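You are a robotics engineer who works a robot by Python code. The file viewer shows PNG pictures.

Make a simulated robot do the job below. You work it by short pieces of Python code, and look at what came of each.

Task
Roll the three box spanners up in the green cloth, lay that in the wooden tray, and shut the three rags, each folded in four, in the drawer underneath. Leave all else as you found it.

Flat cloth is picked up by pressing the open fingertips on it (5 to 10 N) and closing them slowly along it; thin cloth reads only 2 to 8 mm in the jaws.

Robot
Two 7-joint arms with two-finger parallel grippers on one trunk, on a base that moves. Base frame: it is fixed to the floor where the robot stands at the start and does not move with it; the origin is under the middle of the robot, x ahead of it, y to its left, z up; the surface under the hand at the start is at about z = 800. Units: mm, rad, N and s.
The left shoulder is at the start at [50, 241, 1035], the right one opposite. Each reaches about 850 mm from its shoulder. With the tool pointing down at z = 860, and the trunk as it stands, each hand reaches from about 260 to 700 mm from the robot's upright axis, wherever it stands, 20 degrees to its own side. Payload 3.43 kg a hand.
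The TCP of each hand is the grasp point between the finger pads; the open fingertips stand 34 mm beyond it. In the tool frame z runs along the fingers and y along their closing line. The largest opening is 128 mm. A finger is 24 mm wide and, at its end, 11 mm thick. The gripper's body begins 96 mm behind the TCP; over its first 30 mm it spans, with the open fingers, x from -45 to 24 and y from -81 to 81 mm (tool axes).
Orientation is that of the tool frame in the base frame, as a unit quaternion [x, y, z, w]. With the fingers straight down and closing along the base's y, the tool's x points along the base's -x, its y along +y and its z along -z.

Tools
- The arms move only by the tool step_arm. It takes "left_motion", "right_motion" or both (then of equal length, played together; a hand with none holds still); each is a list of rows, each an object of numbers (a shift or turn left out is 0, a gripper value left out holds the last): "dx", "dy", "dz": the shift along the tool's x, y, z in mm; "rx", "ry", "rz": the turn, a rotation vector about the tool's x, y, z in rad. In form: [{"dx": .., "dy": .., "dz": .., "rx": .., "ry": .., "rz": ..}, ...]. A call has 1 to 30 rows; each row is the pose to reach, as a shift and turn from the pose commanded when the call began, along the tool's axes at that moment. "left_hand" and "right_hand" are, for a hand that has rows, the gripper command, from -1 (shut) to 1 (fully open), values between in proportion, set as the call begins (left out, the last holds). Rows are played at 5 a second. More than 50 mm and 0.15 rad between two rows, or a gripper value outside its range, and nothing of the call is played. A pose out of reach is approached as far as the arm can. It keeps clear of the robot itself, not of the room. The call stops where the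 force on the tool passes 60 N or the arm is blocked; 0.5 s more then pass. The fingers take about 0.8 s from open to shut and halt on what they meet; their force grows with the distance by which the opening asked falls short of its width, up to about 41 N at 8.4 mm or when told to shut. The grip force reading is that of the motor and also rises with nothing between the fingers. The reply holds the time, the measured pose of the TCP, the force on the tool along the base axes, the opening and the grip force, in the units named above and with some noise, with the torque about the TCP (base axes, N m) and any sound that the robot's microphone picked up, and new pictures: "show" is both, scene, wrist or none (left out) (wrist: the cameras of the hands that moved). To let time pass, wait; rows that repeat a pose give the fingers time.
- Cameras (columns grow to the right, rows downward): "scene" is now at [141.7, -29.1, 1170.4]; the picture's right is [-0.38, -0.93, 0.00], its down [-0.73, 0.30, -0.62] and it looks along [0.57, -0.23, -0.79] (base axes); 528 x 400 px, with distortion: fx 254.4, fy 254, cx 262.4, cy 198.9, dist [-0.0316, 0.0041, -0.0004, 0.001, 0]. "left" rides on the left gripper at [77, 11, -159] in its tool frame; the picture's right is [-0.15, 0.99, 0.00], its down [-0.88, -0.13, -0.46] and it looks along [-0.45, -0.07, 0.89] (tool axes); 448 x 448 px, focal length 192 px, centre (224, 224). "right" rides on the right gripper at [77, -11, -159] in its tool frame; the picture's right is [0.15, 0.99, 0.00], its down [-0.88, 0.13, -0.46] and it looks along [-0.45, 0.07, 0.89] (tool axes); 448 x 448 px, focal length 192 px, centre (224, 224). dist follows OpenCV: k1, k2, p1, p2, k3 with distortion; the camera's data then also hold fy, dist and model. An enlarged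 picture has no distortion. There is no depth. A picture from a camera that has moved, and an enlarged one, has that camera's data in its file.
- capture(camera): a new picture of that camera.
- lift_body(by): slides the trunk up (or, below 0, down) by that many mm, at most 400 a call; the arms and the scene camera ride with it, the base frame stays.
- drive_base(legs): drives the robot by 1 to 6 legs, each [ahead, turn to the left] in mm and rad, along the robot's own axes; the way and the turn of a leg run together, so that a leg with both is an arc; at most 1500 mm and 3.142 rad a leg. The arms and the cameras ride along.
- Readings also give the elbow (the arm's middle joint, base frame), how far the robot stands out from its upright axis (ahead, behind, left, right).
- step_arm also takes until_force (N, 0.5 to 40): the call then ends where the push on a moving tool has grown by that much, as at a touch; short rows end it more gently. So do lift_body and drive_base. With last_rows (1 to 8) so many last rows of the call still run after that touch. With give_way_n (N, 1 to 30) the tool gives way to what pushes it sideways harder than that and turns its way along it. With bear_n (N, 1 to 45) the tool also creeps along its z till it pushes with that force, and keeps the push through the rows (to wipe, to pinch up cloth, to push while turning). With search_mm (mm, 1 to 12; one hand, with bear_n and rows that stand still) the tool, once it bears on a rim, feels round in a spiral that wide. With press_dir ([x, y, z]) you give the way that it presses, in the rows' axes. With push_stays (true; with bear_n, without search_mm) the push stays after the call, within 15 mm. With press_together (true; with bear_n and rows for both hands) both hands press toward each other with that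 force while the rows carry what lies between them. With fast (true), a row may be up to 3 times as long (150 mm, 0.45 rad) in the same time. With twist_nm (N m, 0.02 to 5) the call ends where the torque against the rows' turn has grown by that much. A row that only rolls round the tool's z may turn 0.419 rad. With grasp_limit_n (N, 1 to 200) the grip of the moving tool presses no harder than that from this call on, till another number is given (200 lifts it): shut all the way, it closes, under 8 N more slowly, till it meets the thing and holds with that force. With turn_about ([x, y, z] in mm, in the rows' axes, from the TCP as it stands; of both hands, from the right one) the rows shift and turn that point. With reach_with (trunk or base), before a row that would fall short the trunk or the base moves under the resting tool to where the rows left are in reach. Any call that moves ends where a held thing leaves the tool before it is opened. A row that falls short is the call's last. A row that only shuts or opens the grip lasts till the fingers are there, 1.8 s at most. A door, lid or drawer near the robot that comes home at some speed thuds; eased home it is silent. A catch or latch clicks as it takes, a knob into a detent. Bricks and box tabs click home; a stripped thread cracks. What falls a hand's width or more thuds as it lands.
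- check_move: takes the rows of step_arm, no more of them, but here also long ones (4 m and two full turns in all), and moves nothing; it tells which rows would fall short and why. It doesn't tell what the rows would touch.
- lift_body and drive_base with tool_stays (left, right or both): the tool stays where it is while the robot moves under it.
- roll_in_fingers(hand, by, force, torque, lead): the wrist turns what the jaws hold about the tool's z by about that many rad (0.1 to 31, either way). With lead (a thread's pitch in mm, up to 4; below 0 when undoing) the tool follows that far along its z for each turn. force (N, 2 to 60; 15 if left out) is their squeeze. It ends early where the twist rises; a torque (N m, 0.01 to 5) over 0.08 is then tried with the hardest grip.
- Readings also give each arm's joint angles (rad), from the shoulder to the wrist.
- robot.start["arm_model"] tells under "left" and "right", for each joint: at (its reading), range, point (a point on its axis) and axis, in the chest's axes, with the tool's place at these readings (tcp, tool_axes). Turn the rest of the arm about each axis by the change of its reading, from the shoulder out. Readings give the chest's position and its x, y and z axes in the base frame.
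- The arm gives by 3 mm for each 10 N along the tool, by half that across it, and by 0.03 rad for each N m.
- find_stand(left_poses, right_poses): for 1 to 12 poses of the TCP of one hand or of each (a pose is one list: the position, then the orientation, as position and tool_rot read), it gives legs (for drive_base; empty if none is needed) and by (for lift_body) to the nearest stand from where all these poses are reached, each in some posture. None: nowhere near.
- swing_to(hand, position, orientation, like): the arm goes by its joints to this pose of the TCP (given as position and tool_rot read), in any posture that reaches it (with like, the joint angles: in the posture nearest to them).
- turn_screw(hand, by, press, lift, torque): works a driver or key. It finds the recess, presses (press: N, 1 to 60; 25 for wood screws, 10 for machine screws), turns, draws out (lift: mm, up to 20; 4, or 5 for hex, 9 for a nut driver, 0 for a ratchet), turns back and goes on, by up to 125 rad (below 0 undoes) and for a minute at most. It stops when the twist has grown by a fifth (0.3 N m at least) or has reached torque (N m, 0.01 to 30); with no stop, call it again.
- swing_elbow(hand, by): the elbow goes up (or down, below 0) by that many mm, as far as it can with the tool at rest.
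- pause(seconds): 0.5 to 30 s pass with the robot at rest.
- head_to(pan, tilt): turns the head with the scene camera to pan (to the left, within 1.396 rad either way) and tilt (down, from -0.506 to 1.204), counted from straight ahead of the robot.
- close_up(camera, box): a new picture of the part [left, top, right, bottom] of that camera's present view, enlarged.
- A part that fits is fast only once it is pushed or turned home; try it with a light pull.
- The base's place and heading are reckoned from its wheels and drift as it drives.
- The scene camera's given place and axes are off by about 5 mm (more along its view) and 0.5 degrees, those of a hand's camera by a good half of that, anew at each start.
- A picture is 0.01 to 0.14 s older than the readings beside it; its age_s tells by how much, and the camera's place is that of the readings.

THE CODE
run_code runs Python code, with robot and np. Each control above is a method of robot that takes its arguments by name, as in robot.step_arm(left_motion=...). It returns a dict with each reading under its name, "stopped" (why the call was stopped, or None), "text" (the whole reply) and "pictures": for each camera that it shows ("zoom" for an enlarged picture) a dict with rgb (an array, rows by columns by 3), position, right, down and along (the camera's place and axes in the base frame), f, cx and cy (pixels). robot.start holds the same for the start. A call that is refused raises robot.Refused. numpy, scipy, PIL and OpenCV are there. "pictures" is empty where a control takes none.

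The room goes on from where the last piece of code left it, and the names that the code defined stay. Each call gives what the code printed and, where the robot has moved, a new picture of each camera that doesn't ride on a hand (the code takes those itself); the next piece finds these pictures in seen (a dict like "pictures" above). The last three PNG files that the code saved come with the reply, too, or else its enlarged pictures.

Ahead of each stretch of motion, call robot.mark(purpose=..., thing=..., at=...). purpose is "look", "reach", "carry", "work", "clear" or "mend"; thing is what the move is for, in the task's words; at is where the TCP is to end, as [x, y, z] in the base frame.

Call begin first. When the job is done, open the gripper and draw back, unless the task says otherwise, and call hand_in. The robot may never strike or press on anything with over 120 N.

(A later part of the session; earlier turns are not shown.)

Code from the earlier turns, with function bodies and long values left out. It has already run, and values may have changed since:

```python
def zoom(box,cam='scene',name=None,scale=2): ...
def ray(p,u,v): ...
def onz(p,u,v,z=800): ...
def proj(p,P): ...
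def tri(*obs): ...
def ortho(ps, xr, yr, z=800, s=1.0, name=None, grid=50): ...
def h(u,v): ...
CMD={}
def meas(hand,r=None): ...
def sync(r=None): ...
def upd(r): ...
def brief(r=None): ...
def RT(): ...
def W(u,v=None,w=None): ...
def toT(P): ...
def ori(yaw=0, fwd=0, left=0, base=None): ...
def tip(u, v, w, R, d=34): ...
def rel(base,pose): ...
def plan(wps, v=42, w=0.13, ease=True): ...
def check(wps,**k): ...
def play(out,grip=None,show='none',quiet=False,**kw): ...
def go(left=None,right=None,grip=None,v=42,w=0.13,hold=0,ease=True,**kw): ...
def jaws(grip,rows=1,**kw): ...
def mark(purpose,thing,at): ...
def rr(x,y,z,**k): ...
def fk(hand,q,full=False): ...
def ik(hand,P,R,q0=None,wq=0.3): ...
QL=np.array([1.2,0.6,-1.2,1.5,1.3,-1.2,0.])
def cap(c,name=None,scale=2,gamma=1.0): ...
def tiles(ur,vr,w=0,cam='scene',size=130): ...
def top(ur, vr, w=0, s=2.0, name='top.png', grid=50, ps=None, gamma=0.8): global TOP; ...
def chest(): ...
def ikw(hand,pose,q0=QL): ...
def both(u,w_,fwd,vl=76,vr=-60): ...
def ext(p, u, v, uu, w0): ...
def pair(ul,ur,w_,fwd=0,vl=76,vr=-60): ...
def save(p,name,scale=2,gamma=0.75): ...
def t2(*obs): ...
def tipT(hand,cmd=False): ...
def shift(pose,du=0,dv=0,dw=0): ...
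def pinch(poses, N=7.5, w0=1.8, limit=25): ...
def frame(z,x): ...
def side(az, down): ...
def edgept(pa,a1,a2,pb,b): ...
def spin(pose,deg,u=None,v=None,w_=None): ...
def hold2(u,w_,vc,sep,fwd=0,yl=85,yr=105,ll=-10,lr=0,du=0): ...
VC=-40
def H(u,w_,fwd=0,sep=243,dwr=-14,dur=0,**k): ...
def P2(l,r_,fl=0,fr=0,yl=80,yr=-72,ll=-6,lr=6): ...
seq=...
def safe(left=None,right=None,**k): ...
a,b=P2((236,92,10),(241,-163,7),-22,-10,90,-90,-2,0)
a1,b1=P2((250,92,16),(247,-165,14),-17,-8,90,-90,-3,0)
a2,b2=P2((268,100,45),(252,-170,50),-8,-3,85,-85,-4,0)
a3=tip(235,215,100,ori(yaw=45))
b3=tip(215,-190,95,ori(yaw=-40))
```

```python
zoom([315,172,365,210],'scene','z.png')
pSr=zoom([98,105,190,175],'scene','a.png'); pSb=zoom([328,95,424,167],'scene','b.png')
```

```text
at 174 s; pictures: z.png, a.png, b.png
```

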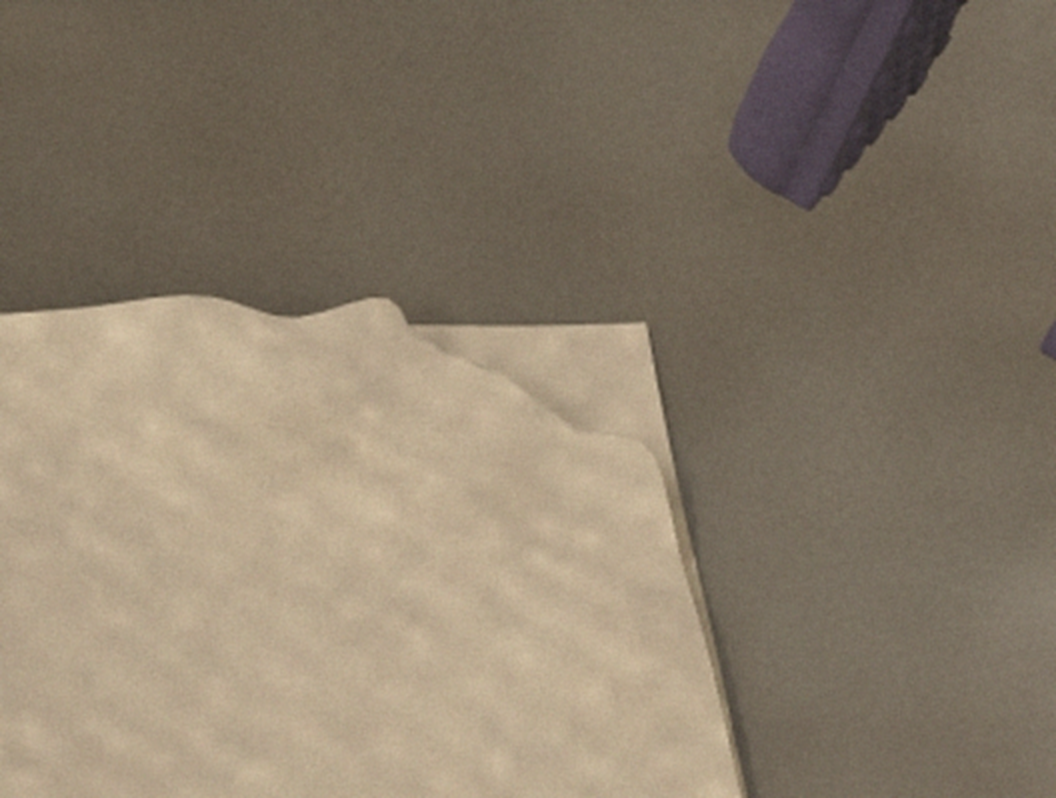

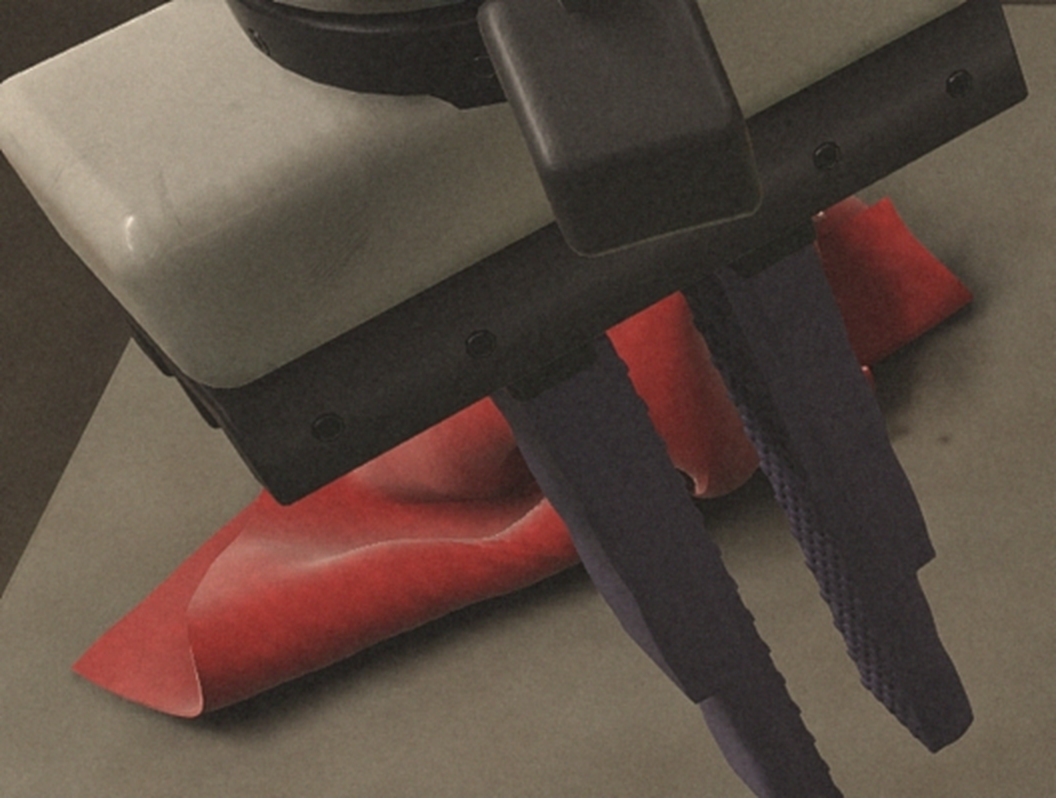

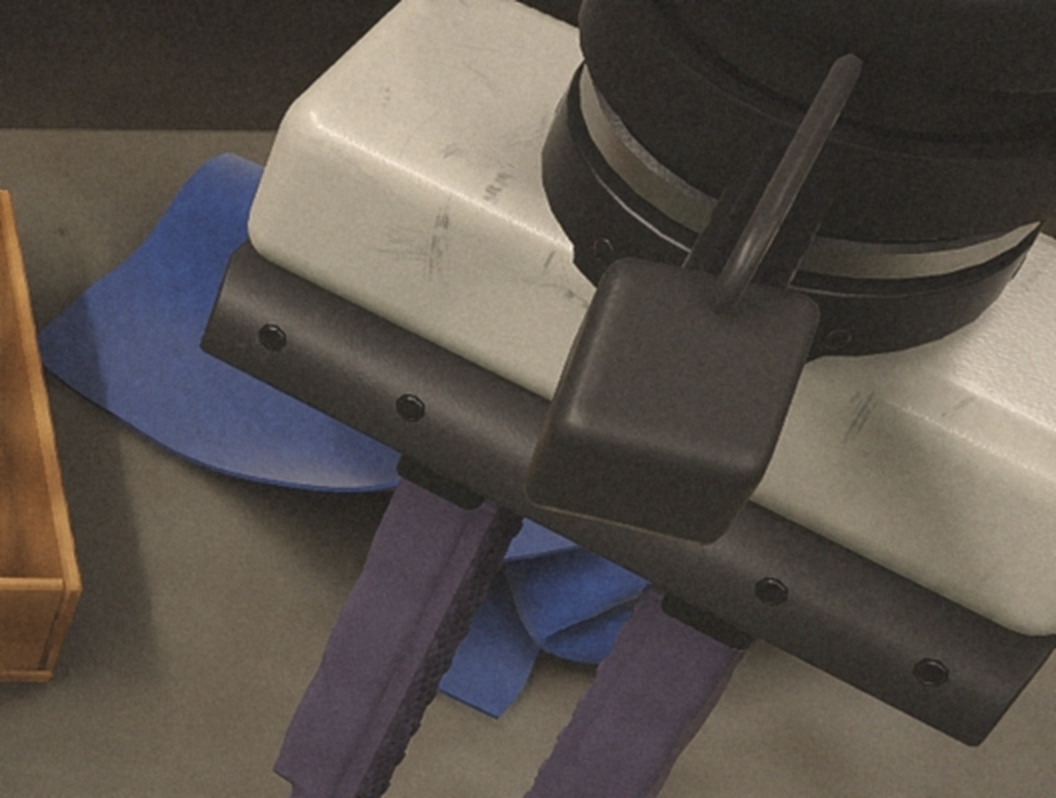

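```python
def ikoff(hand,pose,du,dz=0,q0=QL):
    q,e,ea,el=ikw(hand,shift(pose,du=du,dw=-dz),q0); return np.round(q,2).tolist(),round(e,1),round(ea,3)
for dz in (0,-110):
    for f in (0,6,12):
        print(dz,f,'blue',ikoff('right',tip(382,-283,0,ori(yaw=90,fwd=f)),60,dz),'red',ikoff('left',tip(345,437,0,ori(yaw=-40,fwd=f*0.8,left=f*0.6)),60,dz))
for nm,seq in dict(right=[(-40,-110,30,-12),(-40,-110,0,-12),(-40,-180,-60,-10),(-40,-235,-122,-8)],mid=[(-40,80,30,-12),(-40,70,0,-12),(-40,0,-60,-10),(-40,-65,-122,-8)]).items():
  for yaw in (0,180):
    ps=[tip(100,-100,150,ori(yaw=yaw/2))]+[tip(u,v,w_,ori(yaw=yaw-(1 if yaw else 0),fwd=f)) for u,v,w_,f in seq]
    print(nm,yaw,check({'right':ps}))
```

```text
0 0 blue ([1.35, 0.16, -1.28, 0.13, 1.28, -1.29, -1.58], np.float64(16.1), 0.091) red ([1.31, 0.32, -0.79, 0.13, 0.85, -1.32, -0.94], np.float64(16.1), 0.091)
0 6 blue ([1.34, 0.17, -1.25, 0.13, 1.26, -1.25, -1.59], np.float64(4.3), 0.024) red ([1.31, 0.3, -0.85, 0.13, 0.86, -1.28, -0.92], np.float64(5.0), 0.028)
0 12 blue ([1.25, 0.39, -1.23, 0.6, 1.18, -1.24, -1.35], np.float64(0.0), 0.0) red ([1.24, 0.49, -1.21, 0.55, 1.12, -1.26, -0.66], np.float64(0.0), 0.0)
-110 0 blue ([1.53, 0.17, -1.39, 0.13, 1.39, -1.49, -1.58], np.float64(10.3), 0.061) red ([1.51, 0.33, -1.01, 0.13, 1.03, -1.52, -0.94], np.float64(10.3), 0.061)
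-110 6 blue ([1.5, 0.27, -1.3, 0.34, 1.3, -1.48, -1.48], np.float64(0.0), 0.0) red ([1.49, 0.4, -1.25, 0.29, 1.22, -1.49, -0.84], np.float64(0.0), 0.0)
-110 12 blue ([1.47, 0.49, -1.41, 0.77, 1.37, -1.39, -1.26], np.float64(0.0), 0.0) red ([1.48, 0.6, -1.43, 0.73, 1.31, -1.42, -0.58], np.float64(0.0), 0.0)
right 0 every row is in reach
right 180 right hand would fall short: row 22, 23, 24, 25, 26, 27, 28, 29, 30 (row 22: joint 3, 7 at its end (1 is at the shoulder); short by 7.0 mm and 1.902 rad; another posture of the arm reaches the last pose; with reach_with the robot looks for a place from which the rows are in reach)
mid 0 every row is in reach
mid 180 right hand would fall short: row 22, 23, 24, 25, 26, 27, 28, 29, 30 (row 22: the arm would meet the robot's body; short by 9.0 mm and 2.217 rad; another posture of the arm reaches the last pose; with reach_with the robot looks for a place from which the rows are in reach)
at 174 s; pictures: scene
```

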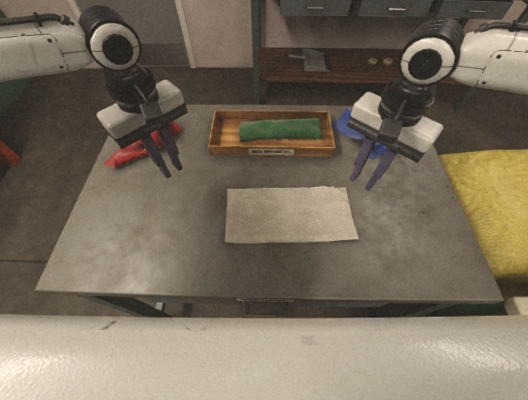

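```python
gl=tip(339,440,0,ori(yaw=0)); gr=tip(378,-281,0,ori(yaw=0))
mark('reach','red rag and blue rag',gr[0])
r=safe(left=shift(gl,du=-15,dw=55),right=shift(gr,du=-15,dw=55),grip={'left':0,'right':0})
pL=cap('left','left.png'); pR=cap('right','right.png')
pSr=zoom([98,105,190,175],'scene'); pSb=zoom([328,95,424,167],'scene')
```

```text
t 176.6 stopped None
  left T [323.  439.4  90.4] F [0.4, 0.8, 1.3] open 0.0 gf 32.3 J [1.55, 0.76, -1.82, 0.92, 1.72, -1.36, 0.13]
  right T [ 363.2 -281.5   88.1] F [-1.9, 1.1, 0.5] open 0.0 gf 30.9 J [1.52, 0.56, -1.74, 0.93, 1.66, -1.39, 0.39]
at 177 s; pictures: scene, left.png, right.png
```

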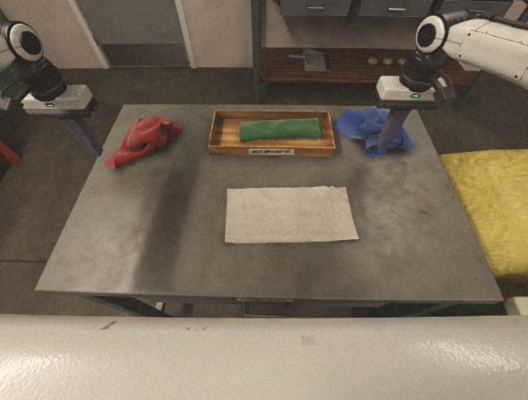

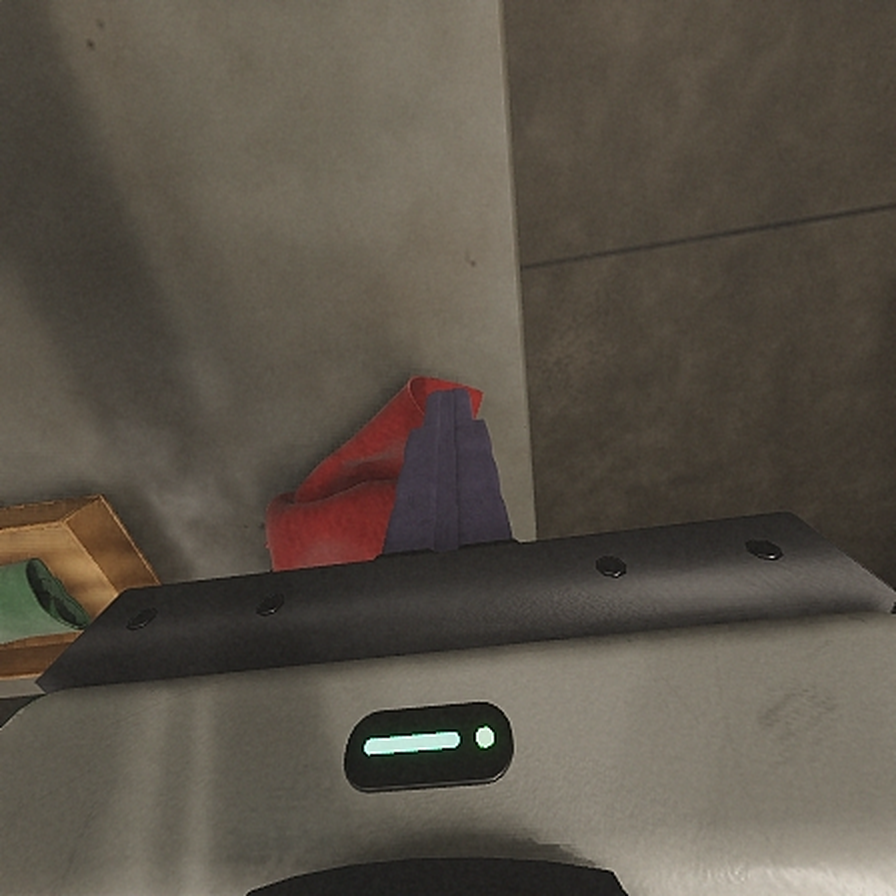

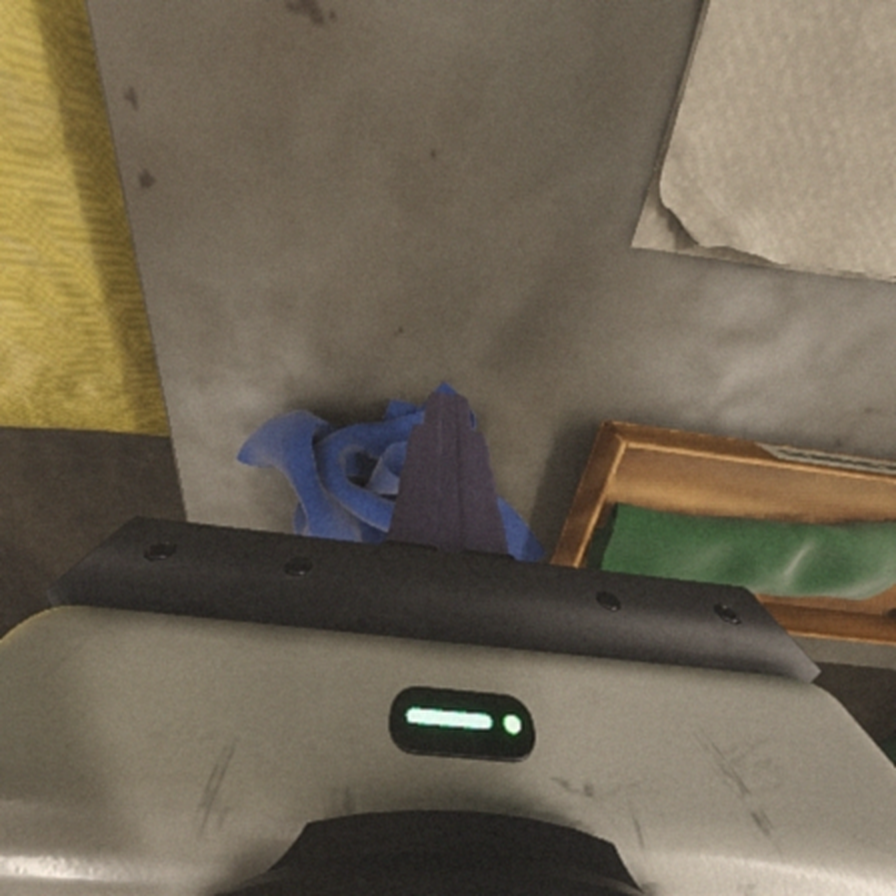

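```python
print('red',toT(onz(pL,*h(483,393),802)),'blue',toT(onz(pR,*h(445,381),802)))
p=zoom([0,265,60,325],'left'); save(p,'z.png',2,0.5)
save(pSr,'a.png',2,0.9); save(pSb,'b.png',2,0.9)
```

```text
red [332.8 461.3   2. ] blue [ 361.8 -283.2    2. ]
at 177 s; pictures: z.png, a.png, b.png
```

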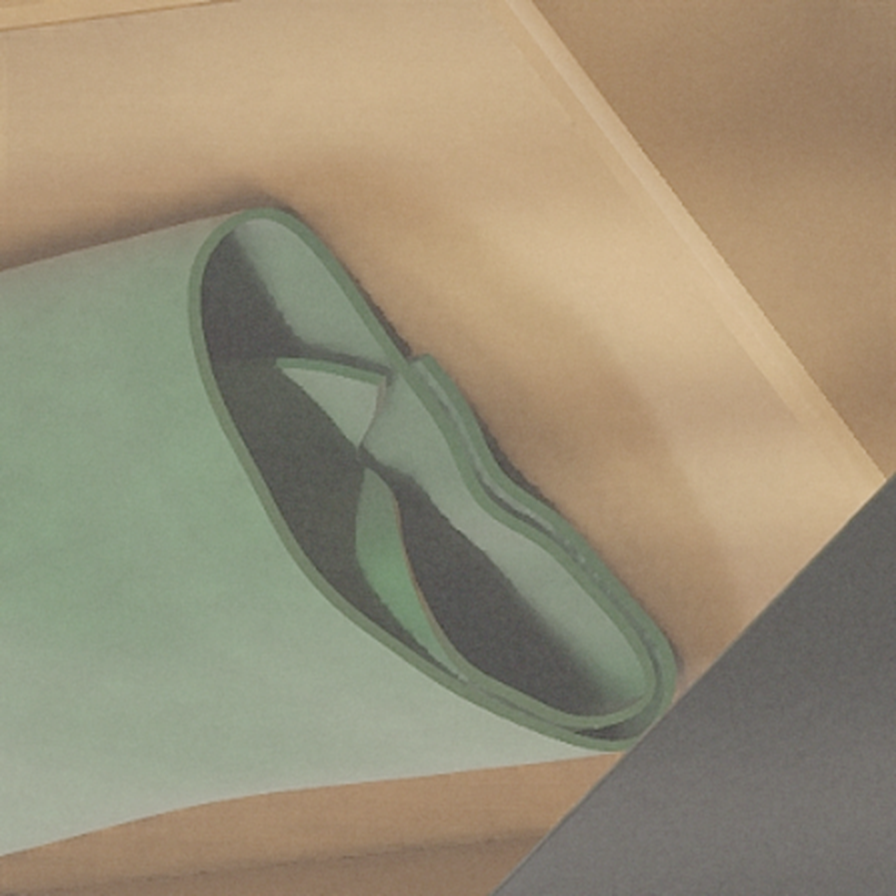

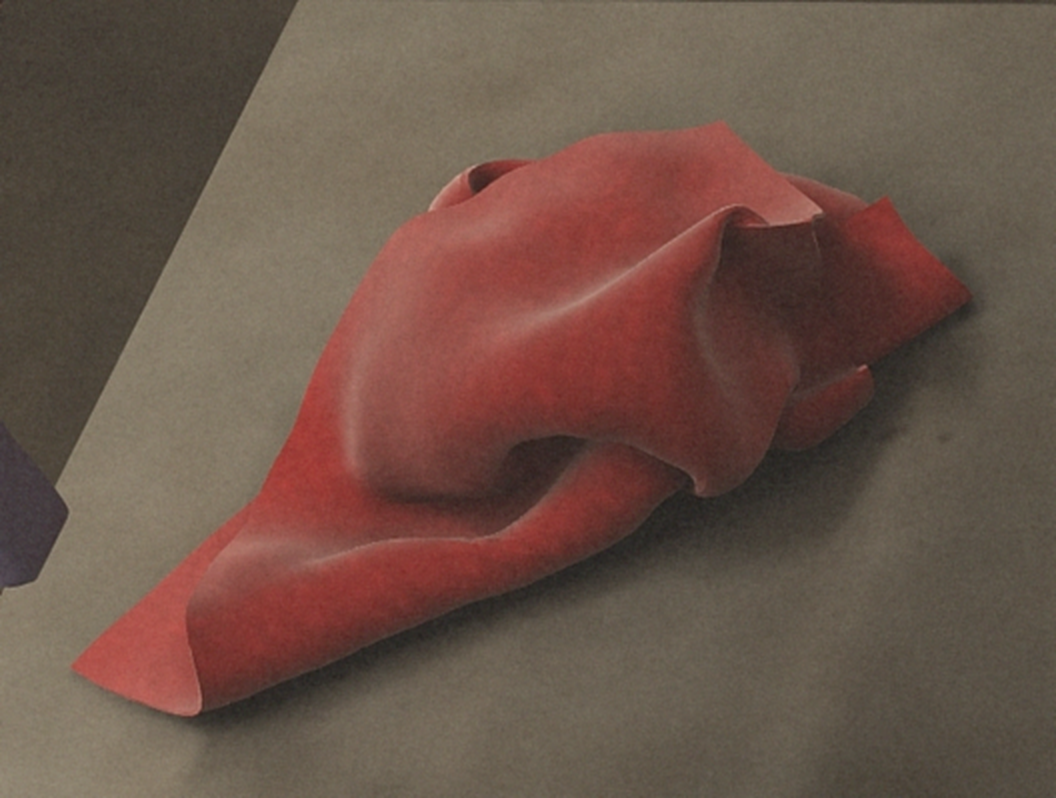

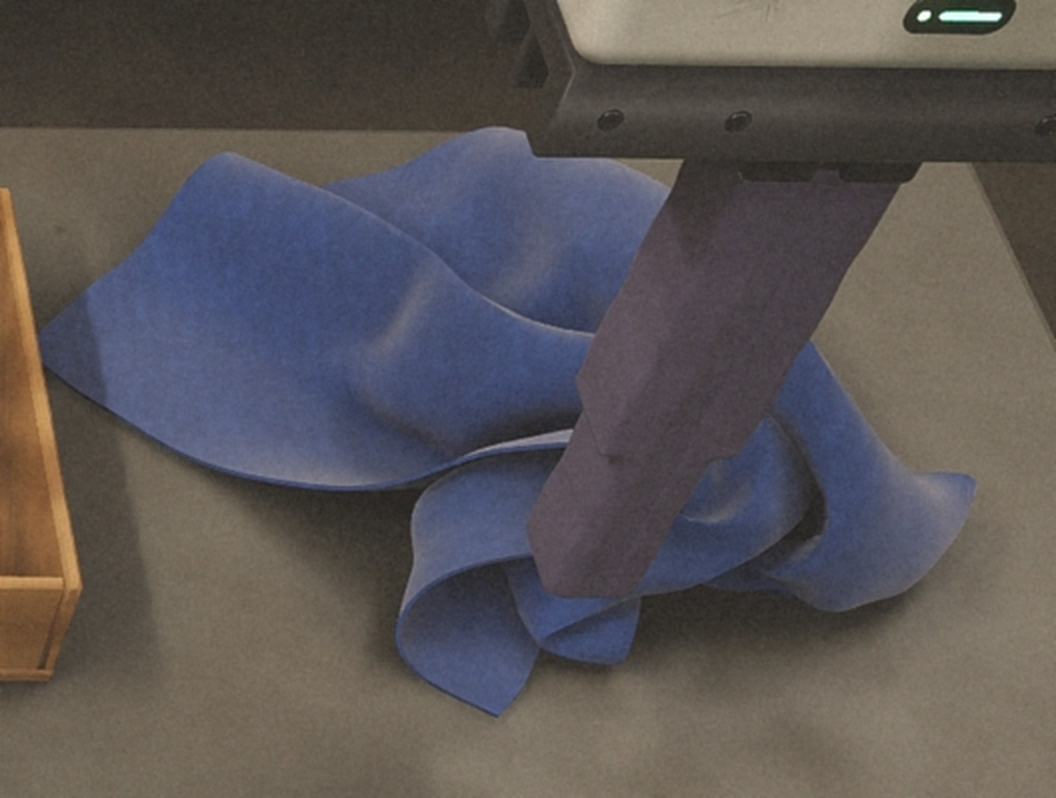

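```python
gl=tip(336,448,0,ori(yaw=0)); gr=tip(374,-281,0,ori(yaw=0))
r=go(left=[shift(gl,dw=12,du=-2),shift(gl,dw=-2)],right=[shift(gr,dw=12,du=-2),shift(gr,dw=-1)],v=[22,5],hold=1)
```

```text
t 178.0 stopped None
  left T [334.7 448.5  35.5] F [-0.8, 2.0, 5.6] open 0.0 gf 32.3 J [1.42, 0.66, -1.78, 0.69, 1.72, -1.29, 0.01]
  right T [ 374.4 -281.8   35.7] F [-2.4, 0.7, 6.3] open 0.0 gf 30.0 J [1.41, 0.47, -1.72, 0.75, 1.64, -1.31, 0.3]
at 178 s; pictures: scene
```

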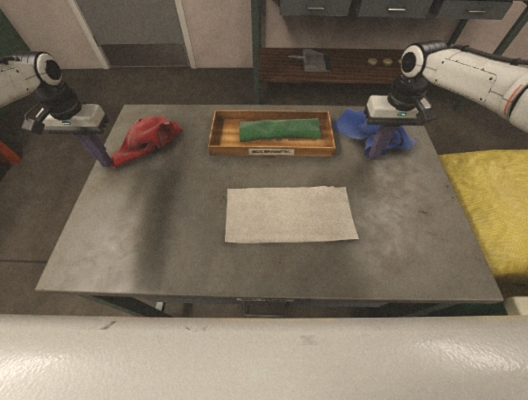

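```python
Y0=ori(yaw=0)
mark('carry','red rag and blue rag',tip(125,-345,0,Y0)[0])
r=safe(left=[tip(240,425,-1.2,Y0),tip(125,385,-0.5,Y0)],right=[tip(260,-320,-0.6,Y0),tip(125,-345,-0.2,Y0)],v=20)
_=top((0,520),(-500,500),w=3,s=1.3,name='a.png',grid=50)
```

```text
t 181.2 stopped None
  left T [123.7 384.9  35.6] F [0.8, 0.5, 2.4] open 0.0 gf 31.5 J [1.54, 1.28, -1.96, 1.96, 1.4, -1.2, 0.69]
  right T [ 125.6 -345.8   35.7] F [1.8, 0.9, 3.0] open 0.0 gf 30.6 J [1.47, 1.32, -1.88, 2.02, 1.36, -1.21, 0.76]
at 181 s; pictures: scene, a.png
```

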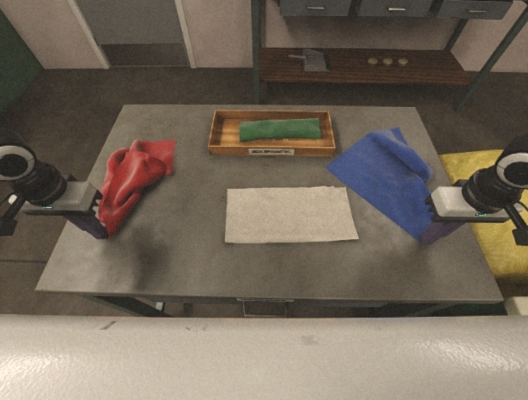

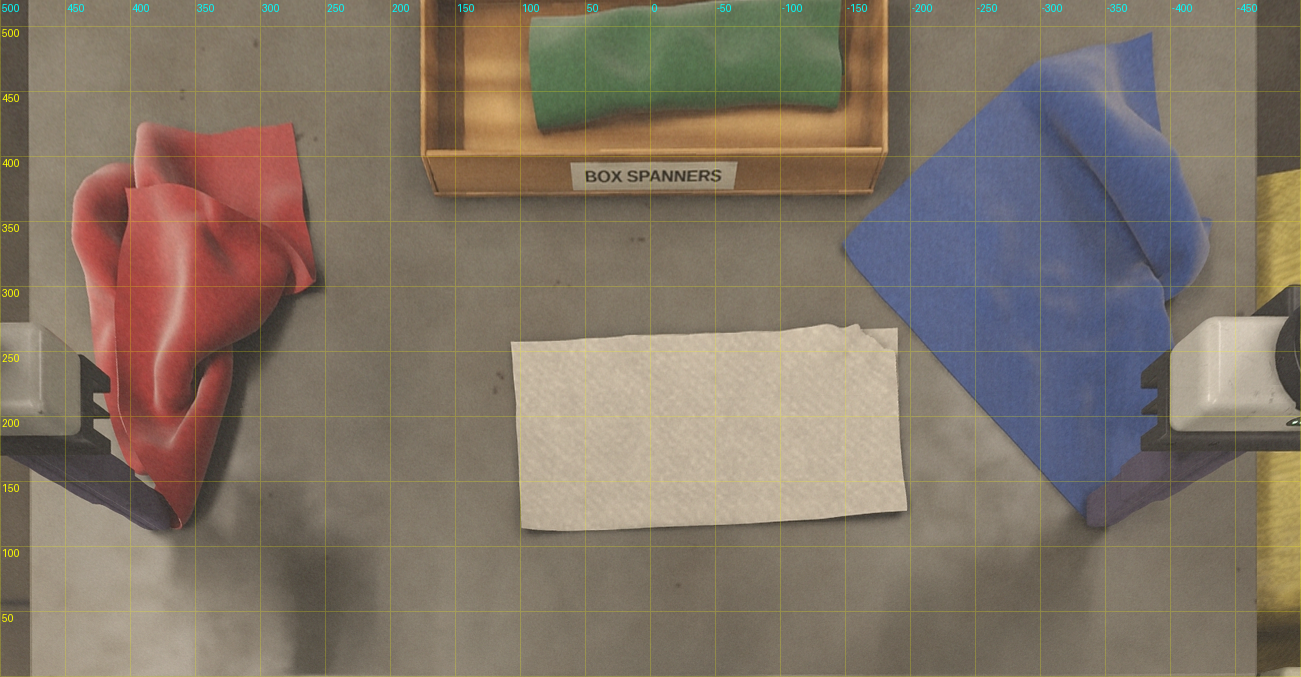

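```python
Yw=ori(yaw=2.6)
mark('reach','white rag',tip(191,-43,0,Yw)[0])
r=safe(left=[tip(115,380,35,Y0),tip(150,200,70,Yw),tip(191,-43,50,Yw)],right=[tip(125,-340,35,Y0),tip(200,-290,70,Y0),tip(270,-265,70,Y0)],grip={'left':40},v=[25,42,42])
pL=cap('left','left.png')
_=top((60,320),(-240,140),w=3,s=2.6,name='a.png',grid=10,ps=pL)
```

```text
t 184.5 stopped None
  left T [191.  -43.8  83.6] F [-0.2, 0.7, 0.9] open 40.1 gf 0.0 J [1.53, -0.0, -1.77, 1.37, 1.57, -1.37, 1.4]
  right T [ 270.2 -265.4  104. ] F [-1.7, 0.0, -1.4] open 0.0 gf 30.7 J [1.59, 0.84, -1.77, 1.53, 1.59, -1.38, 0.72]
at 184 s; pictures: scene, left.png, a.png
```

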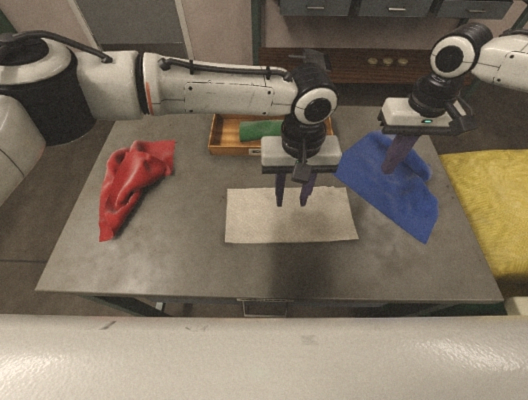

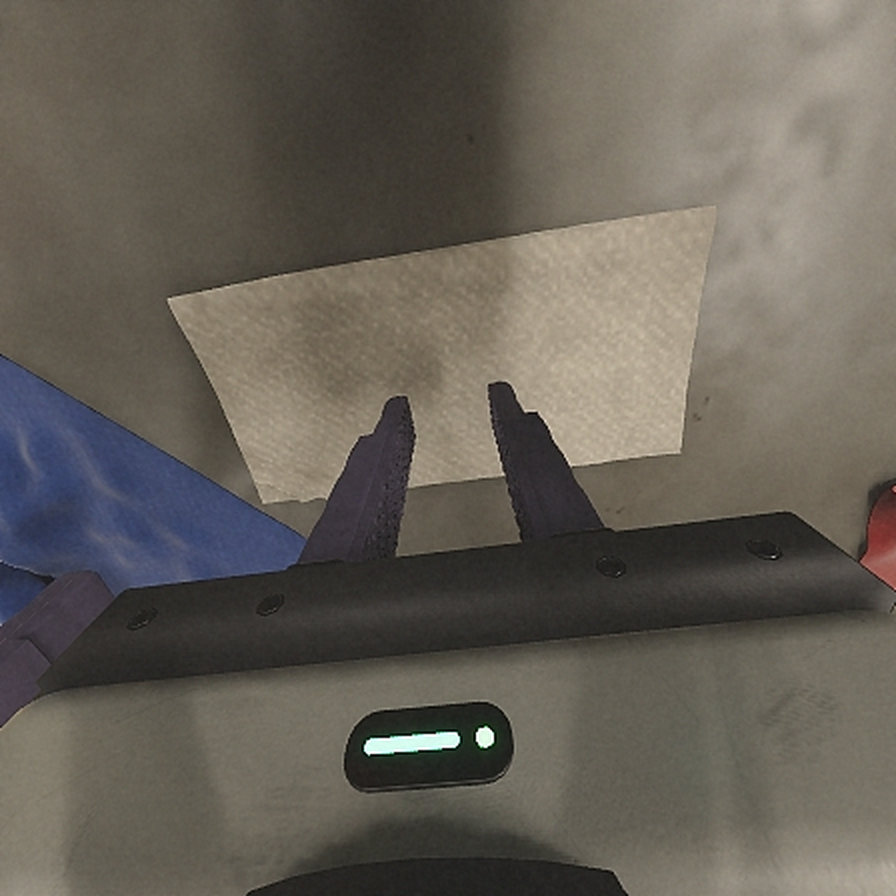

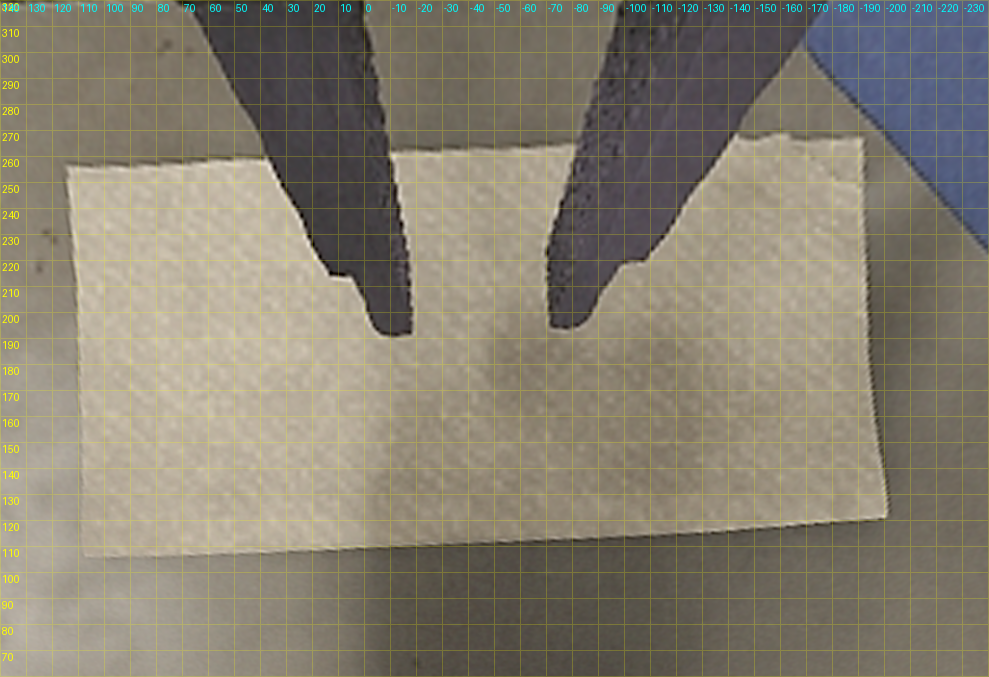

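```python
g=tip(189,-42,0,Yw)
r=go(left=shift(g,dw=10),v=20,quiet=True)
mark('work','white rag',g[0])
r=pinch({'left':g},N=9,w0=2.8)
pL=cap('left','left.png')
_=top((60,320),(-240,140),w=3,s=2.6,name='a.png',grid=10,ps=pL)
```

```text
left touch w 2.0 F 2.9 more 3.0
t 187.9 stopped None
  left T [189.4 -43.   35.8] F [-1.0, 1.0, 10.8] open 12.6 gf 3.3 J [1.44, -0.01, -1.81, 1.33, 1.5, -1.31, 1.39]
  right T [ 269.8 -265.5  104.3] F [-0.9, -0.7, -1.9] open 0.0 gf 30.3 J [1.59, 0.84, -1.77, 1.53, 1.59, -1.38, 0.72]
at 188 s; pictures: scene, left.png, a.png
```

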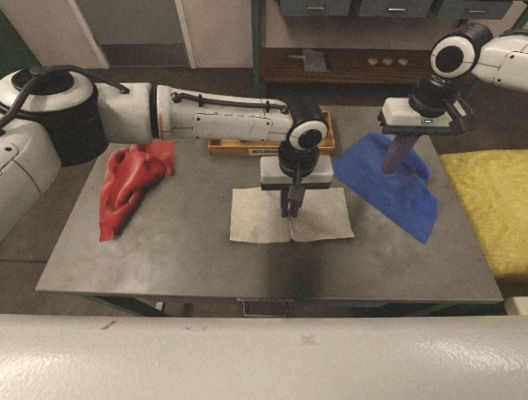

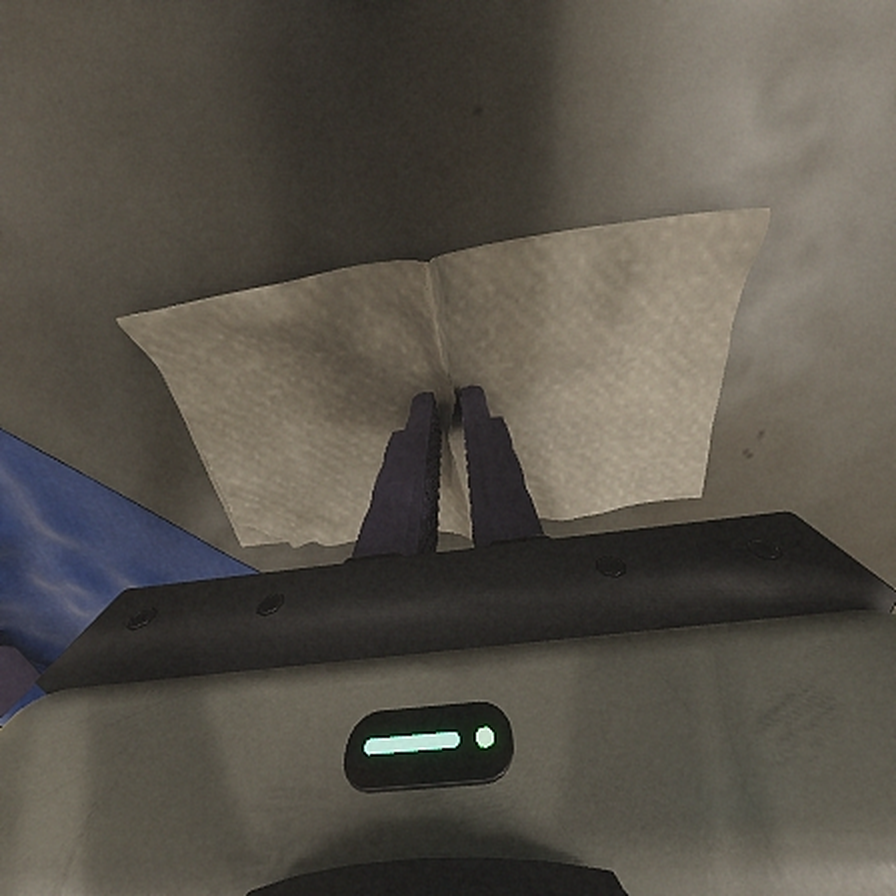

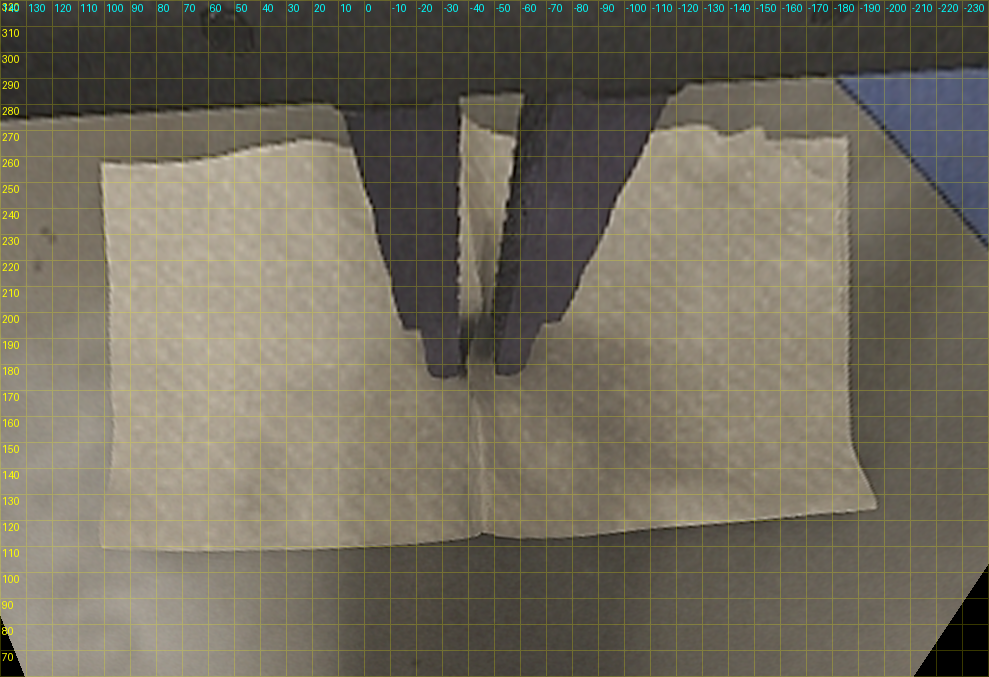

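```python
r=play({'left':[shift(g,dw=-0.8)]*5},{'left':0},grasp_limit_n=200)
pL=zoom([150,110,300,290],'left','left.png')
```

```text
t 189.2 stopped None
  left T [189.4 -43.2  35.8] F [-1.1, -1.9, 6.3] open 2.0 gf 41.2 J [1.44, -0.01, -1.81, 1.32, 1.5, -1.31, 1.38]
  right T [ 269.9 -265.7  104.4] F [-0.9, -0.7, -1.9] open 0.0 gf 30.8 J [1.59, 0.84, -1.77, 1.53, 1.59, -1.38, 0.72]
at 189 s; pictures: scene, left.png
```

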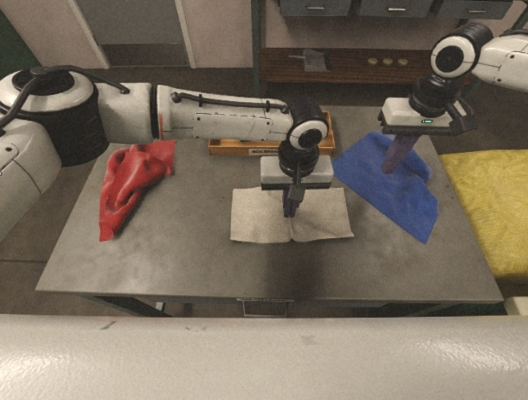

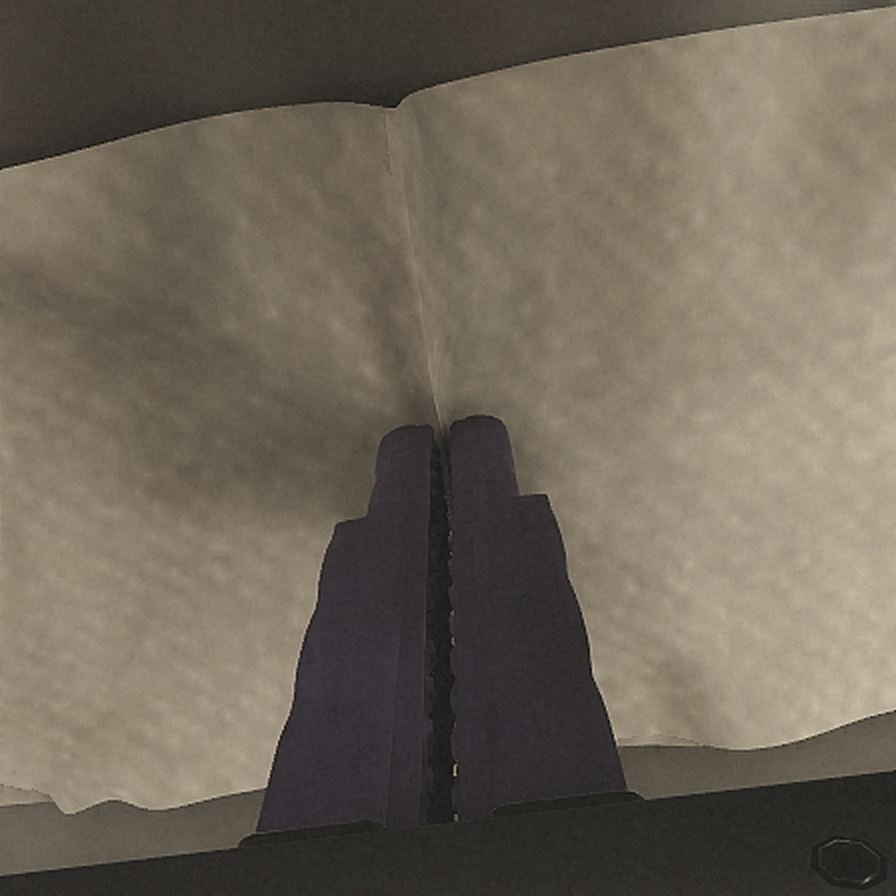

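```python
mark('work','white rag',tip(189,-42,165,Yw)[0])
r=go(left=shift(g,dw=60),v=14)
pS=zoom([220,150,370,260],'scene','z.png'); pR=cap('right','right.png')
```

```text
t 190.6 stopped None
  left T [188.8 -42.3  93.9] F [-0.9, 0.9, -0.1] open 2.0 gf 41.0 J [1.53, 0.01, -1.73, 1.39, 1.56, -1.41, 1.4]
  right T [ 270.2 -265.7  104.2] F [-0.9, -0.3, -1.6] open 0.0 gf 30.8 J [1.59, 0.84, -1.77, 1.53, 1.59, -1.38, 0.72]
at 191 s; pictures: scene, z.png, right.png
```

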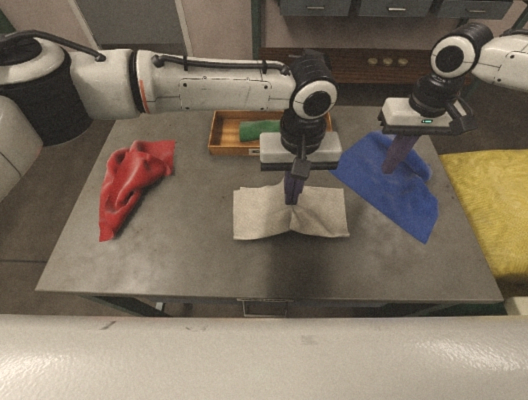

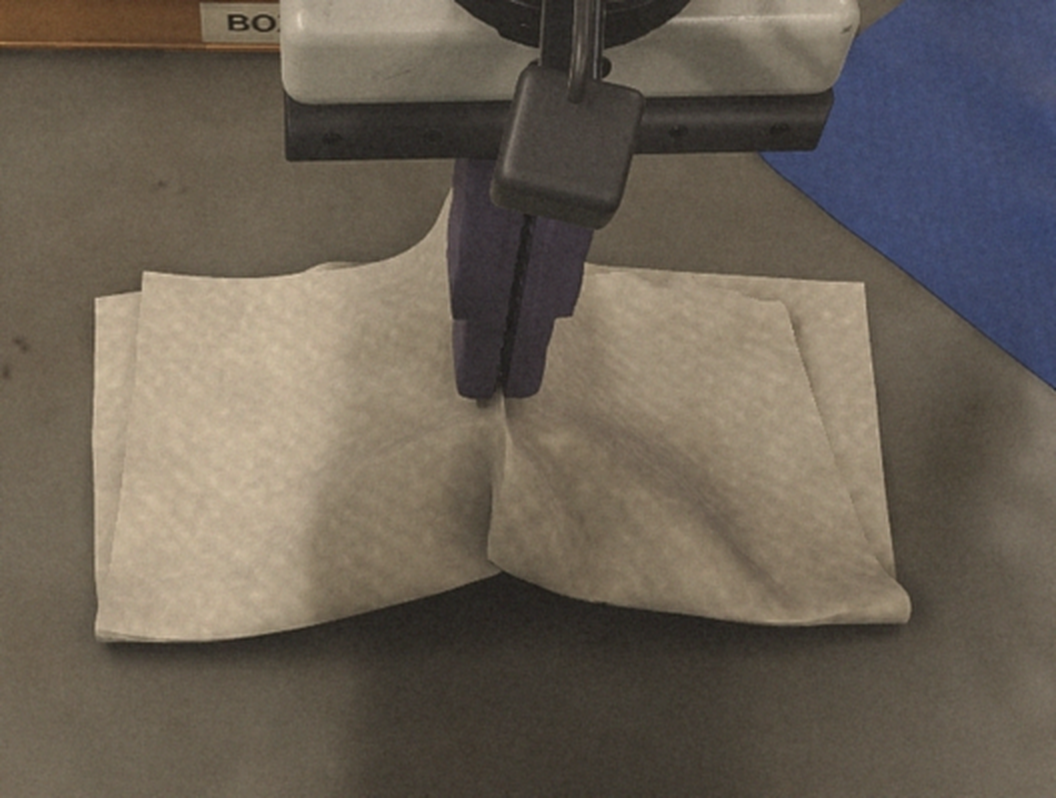

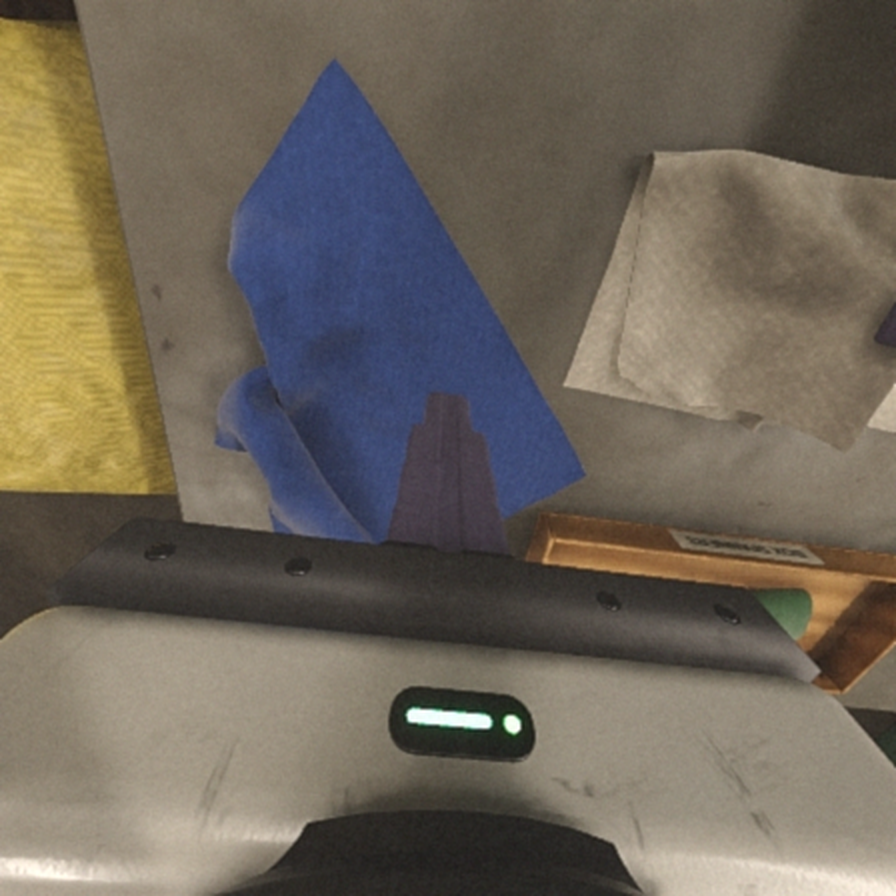

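```python
mark('mend','white rag',g[0])
r=go(left=[shift(g,dw=12),shift(g,dw=1.2)],v=[16,6],quiet=True)
r=play({'left':[shift(g,dw=0.8)]*2},{'left':84},grasp_limit_n=200)
pL=cap('left')
_=top((60,320),(-240,140),w=3,s=2.6,name='a.png',grid=10,ps=pL)
pS=zoom([220,150,370,260],'scene','z.png')
```

```text
t 193.8 stopped None
  left T [189.1 -42.5  36. ] F [-1.0, -0.2, 5.2] open 83.3 gf 0.0 J [1.44, -0.01, -1.8, 1.33, 1.5, -1.31, 1.39]
  right T [ 270.  -265.7  104.2] F [-1.1, -0.2, -1.7] open 0.0 gf 30.5 J [1.59, 0.84, -1.77, 1.54, 1.59, -1.38, 0.72]
at 194 s; pictures: scene, a.png, z.png
```

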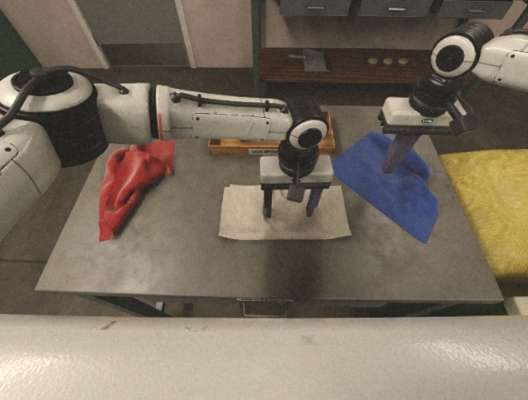

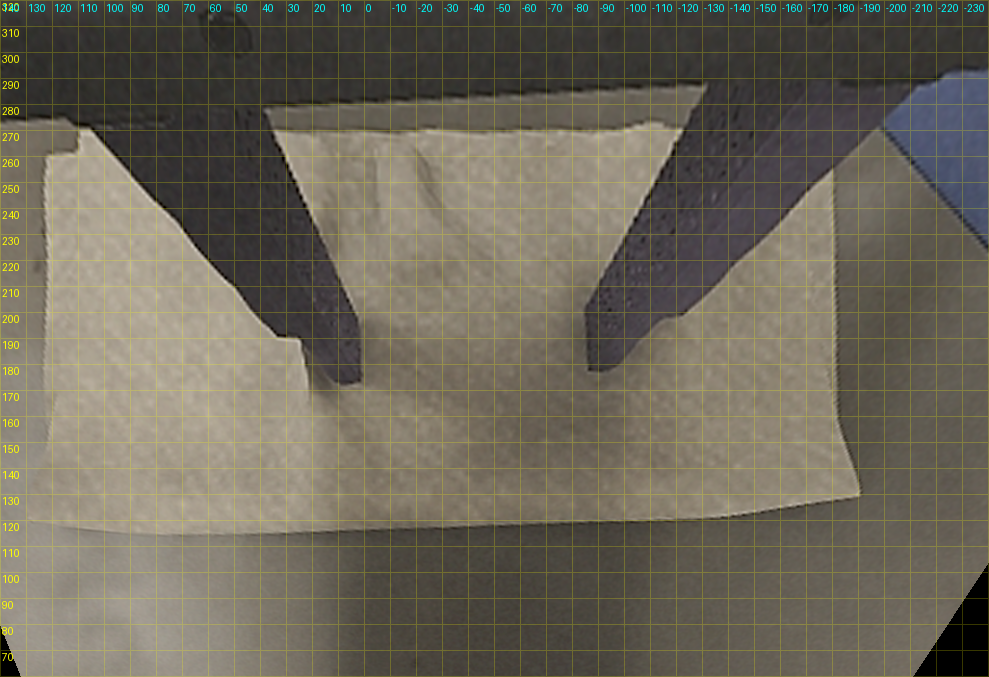

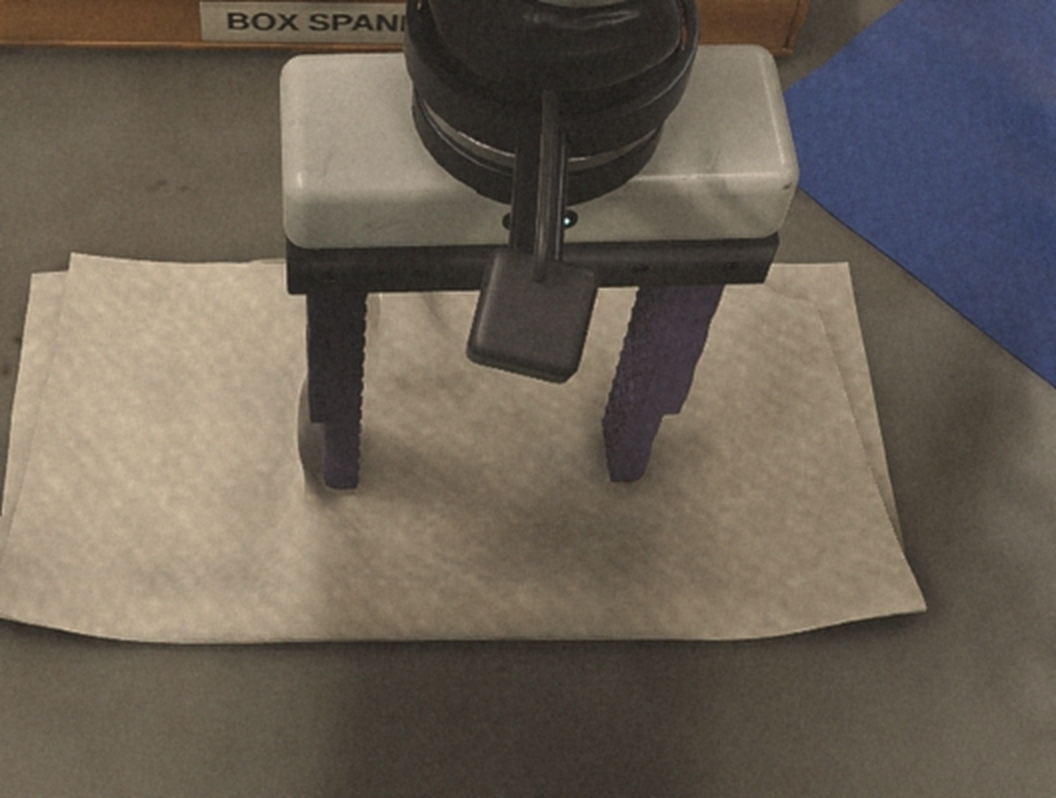

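```python
g=tip(192,-28,0,ori(yaw=2))
r=go(left=[shift(CMD['left'],dw=12),shift(g,dw=13)],v=10,quiet=True)
pL=cap('left')
_=top((60,320),(-240,160),w=3,s=2.5,name='a.png',grid=10,ps=pL)
_=top((60,320),(-240,160),w=3,s=2.5,name='b.png',grid=10)
```

```text
at 195 s; pictures: scene, a.png, b.png
```

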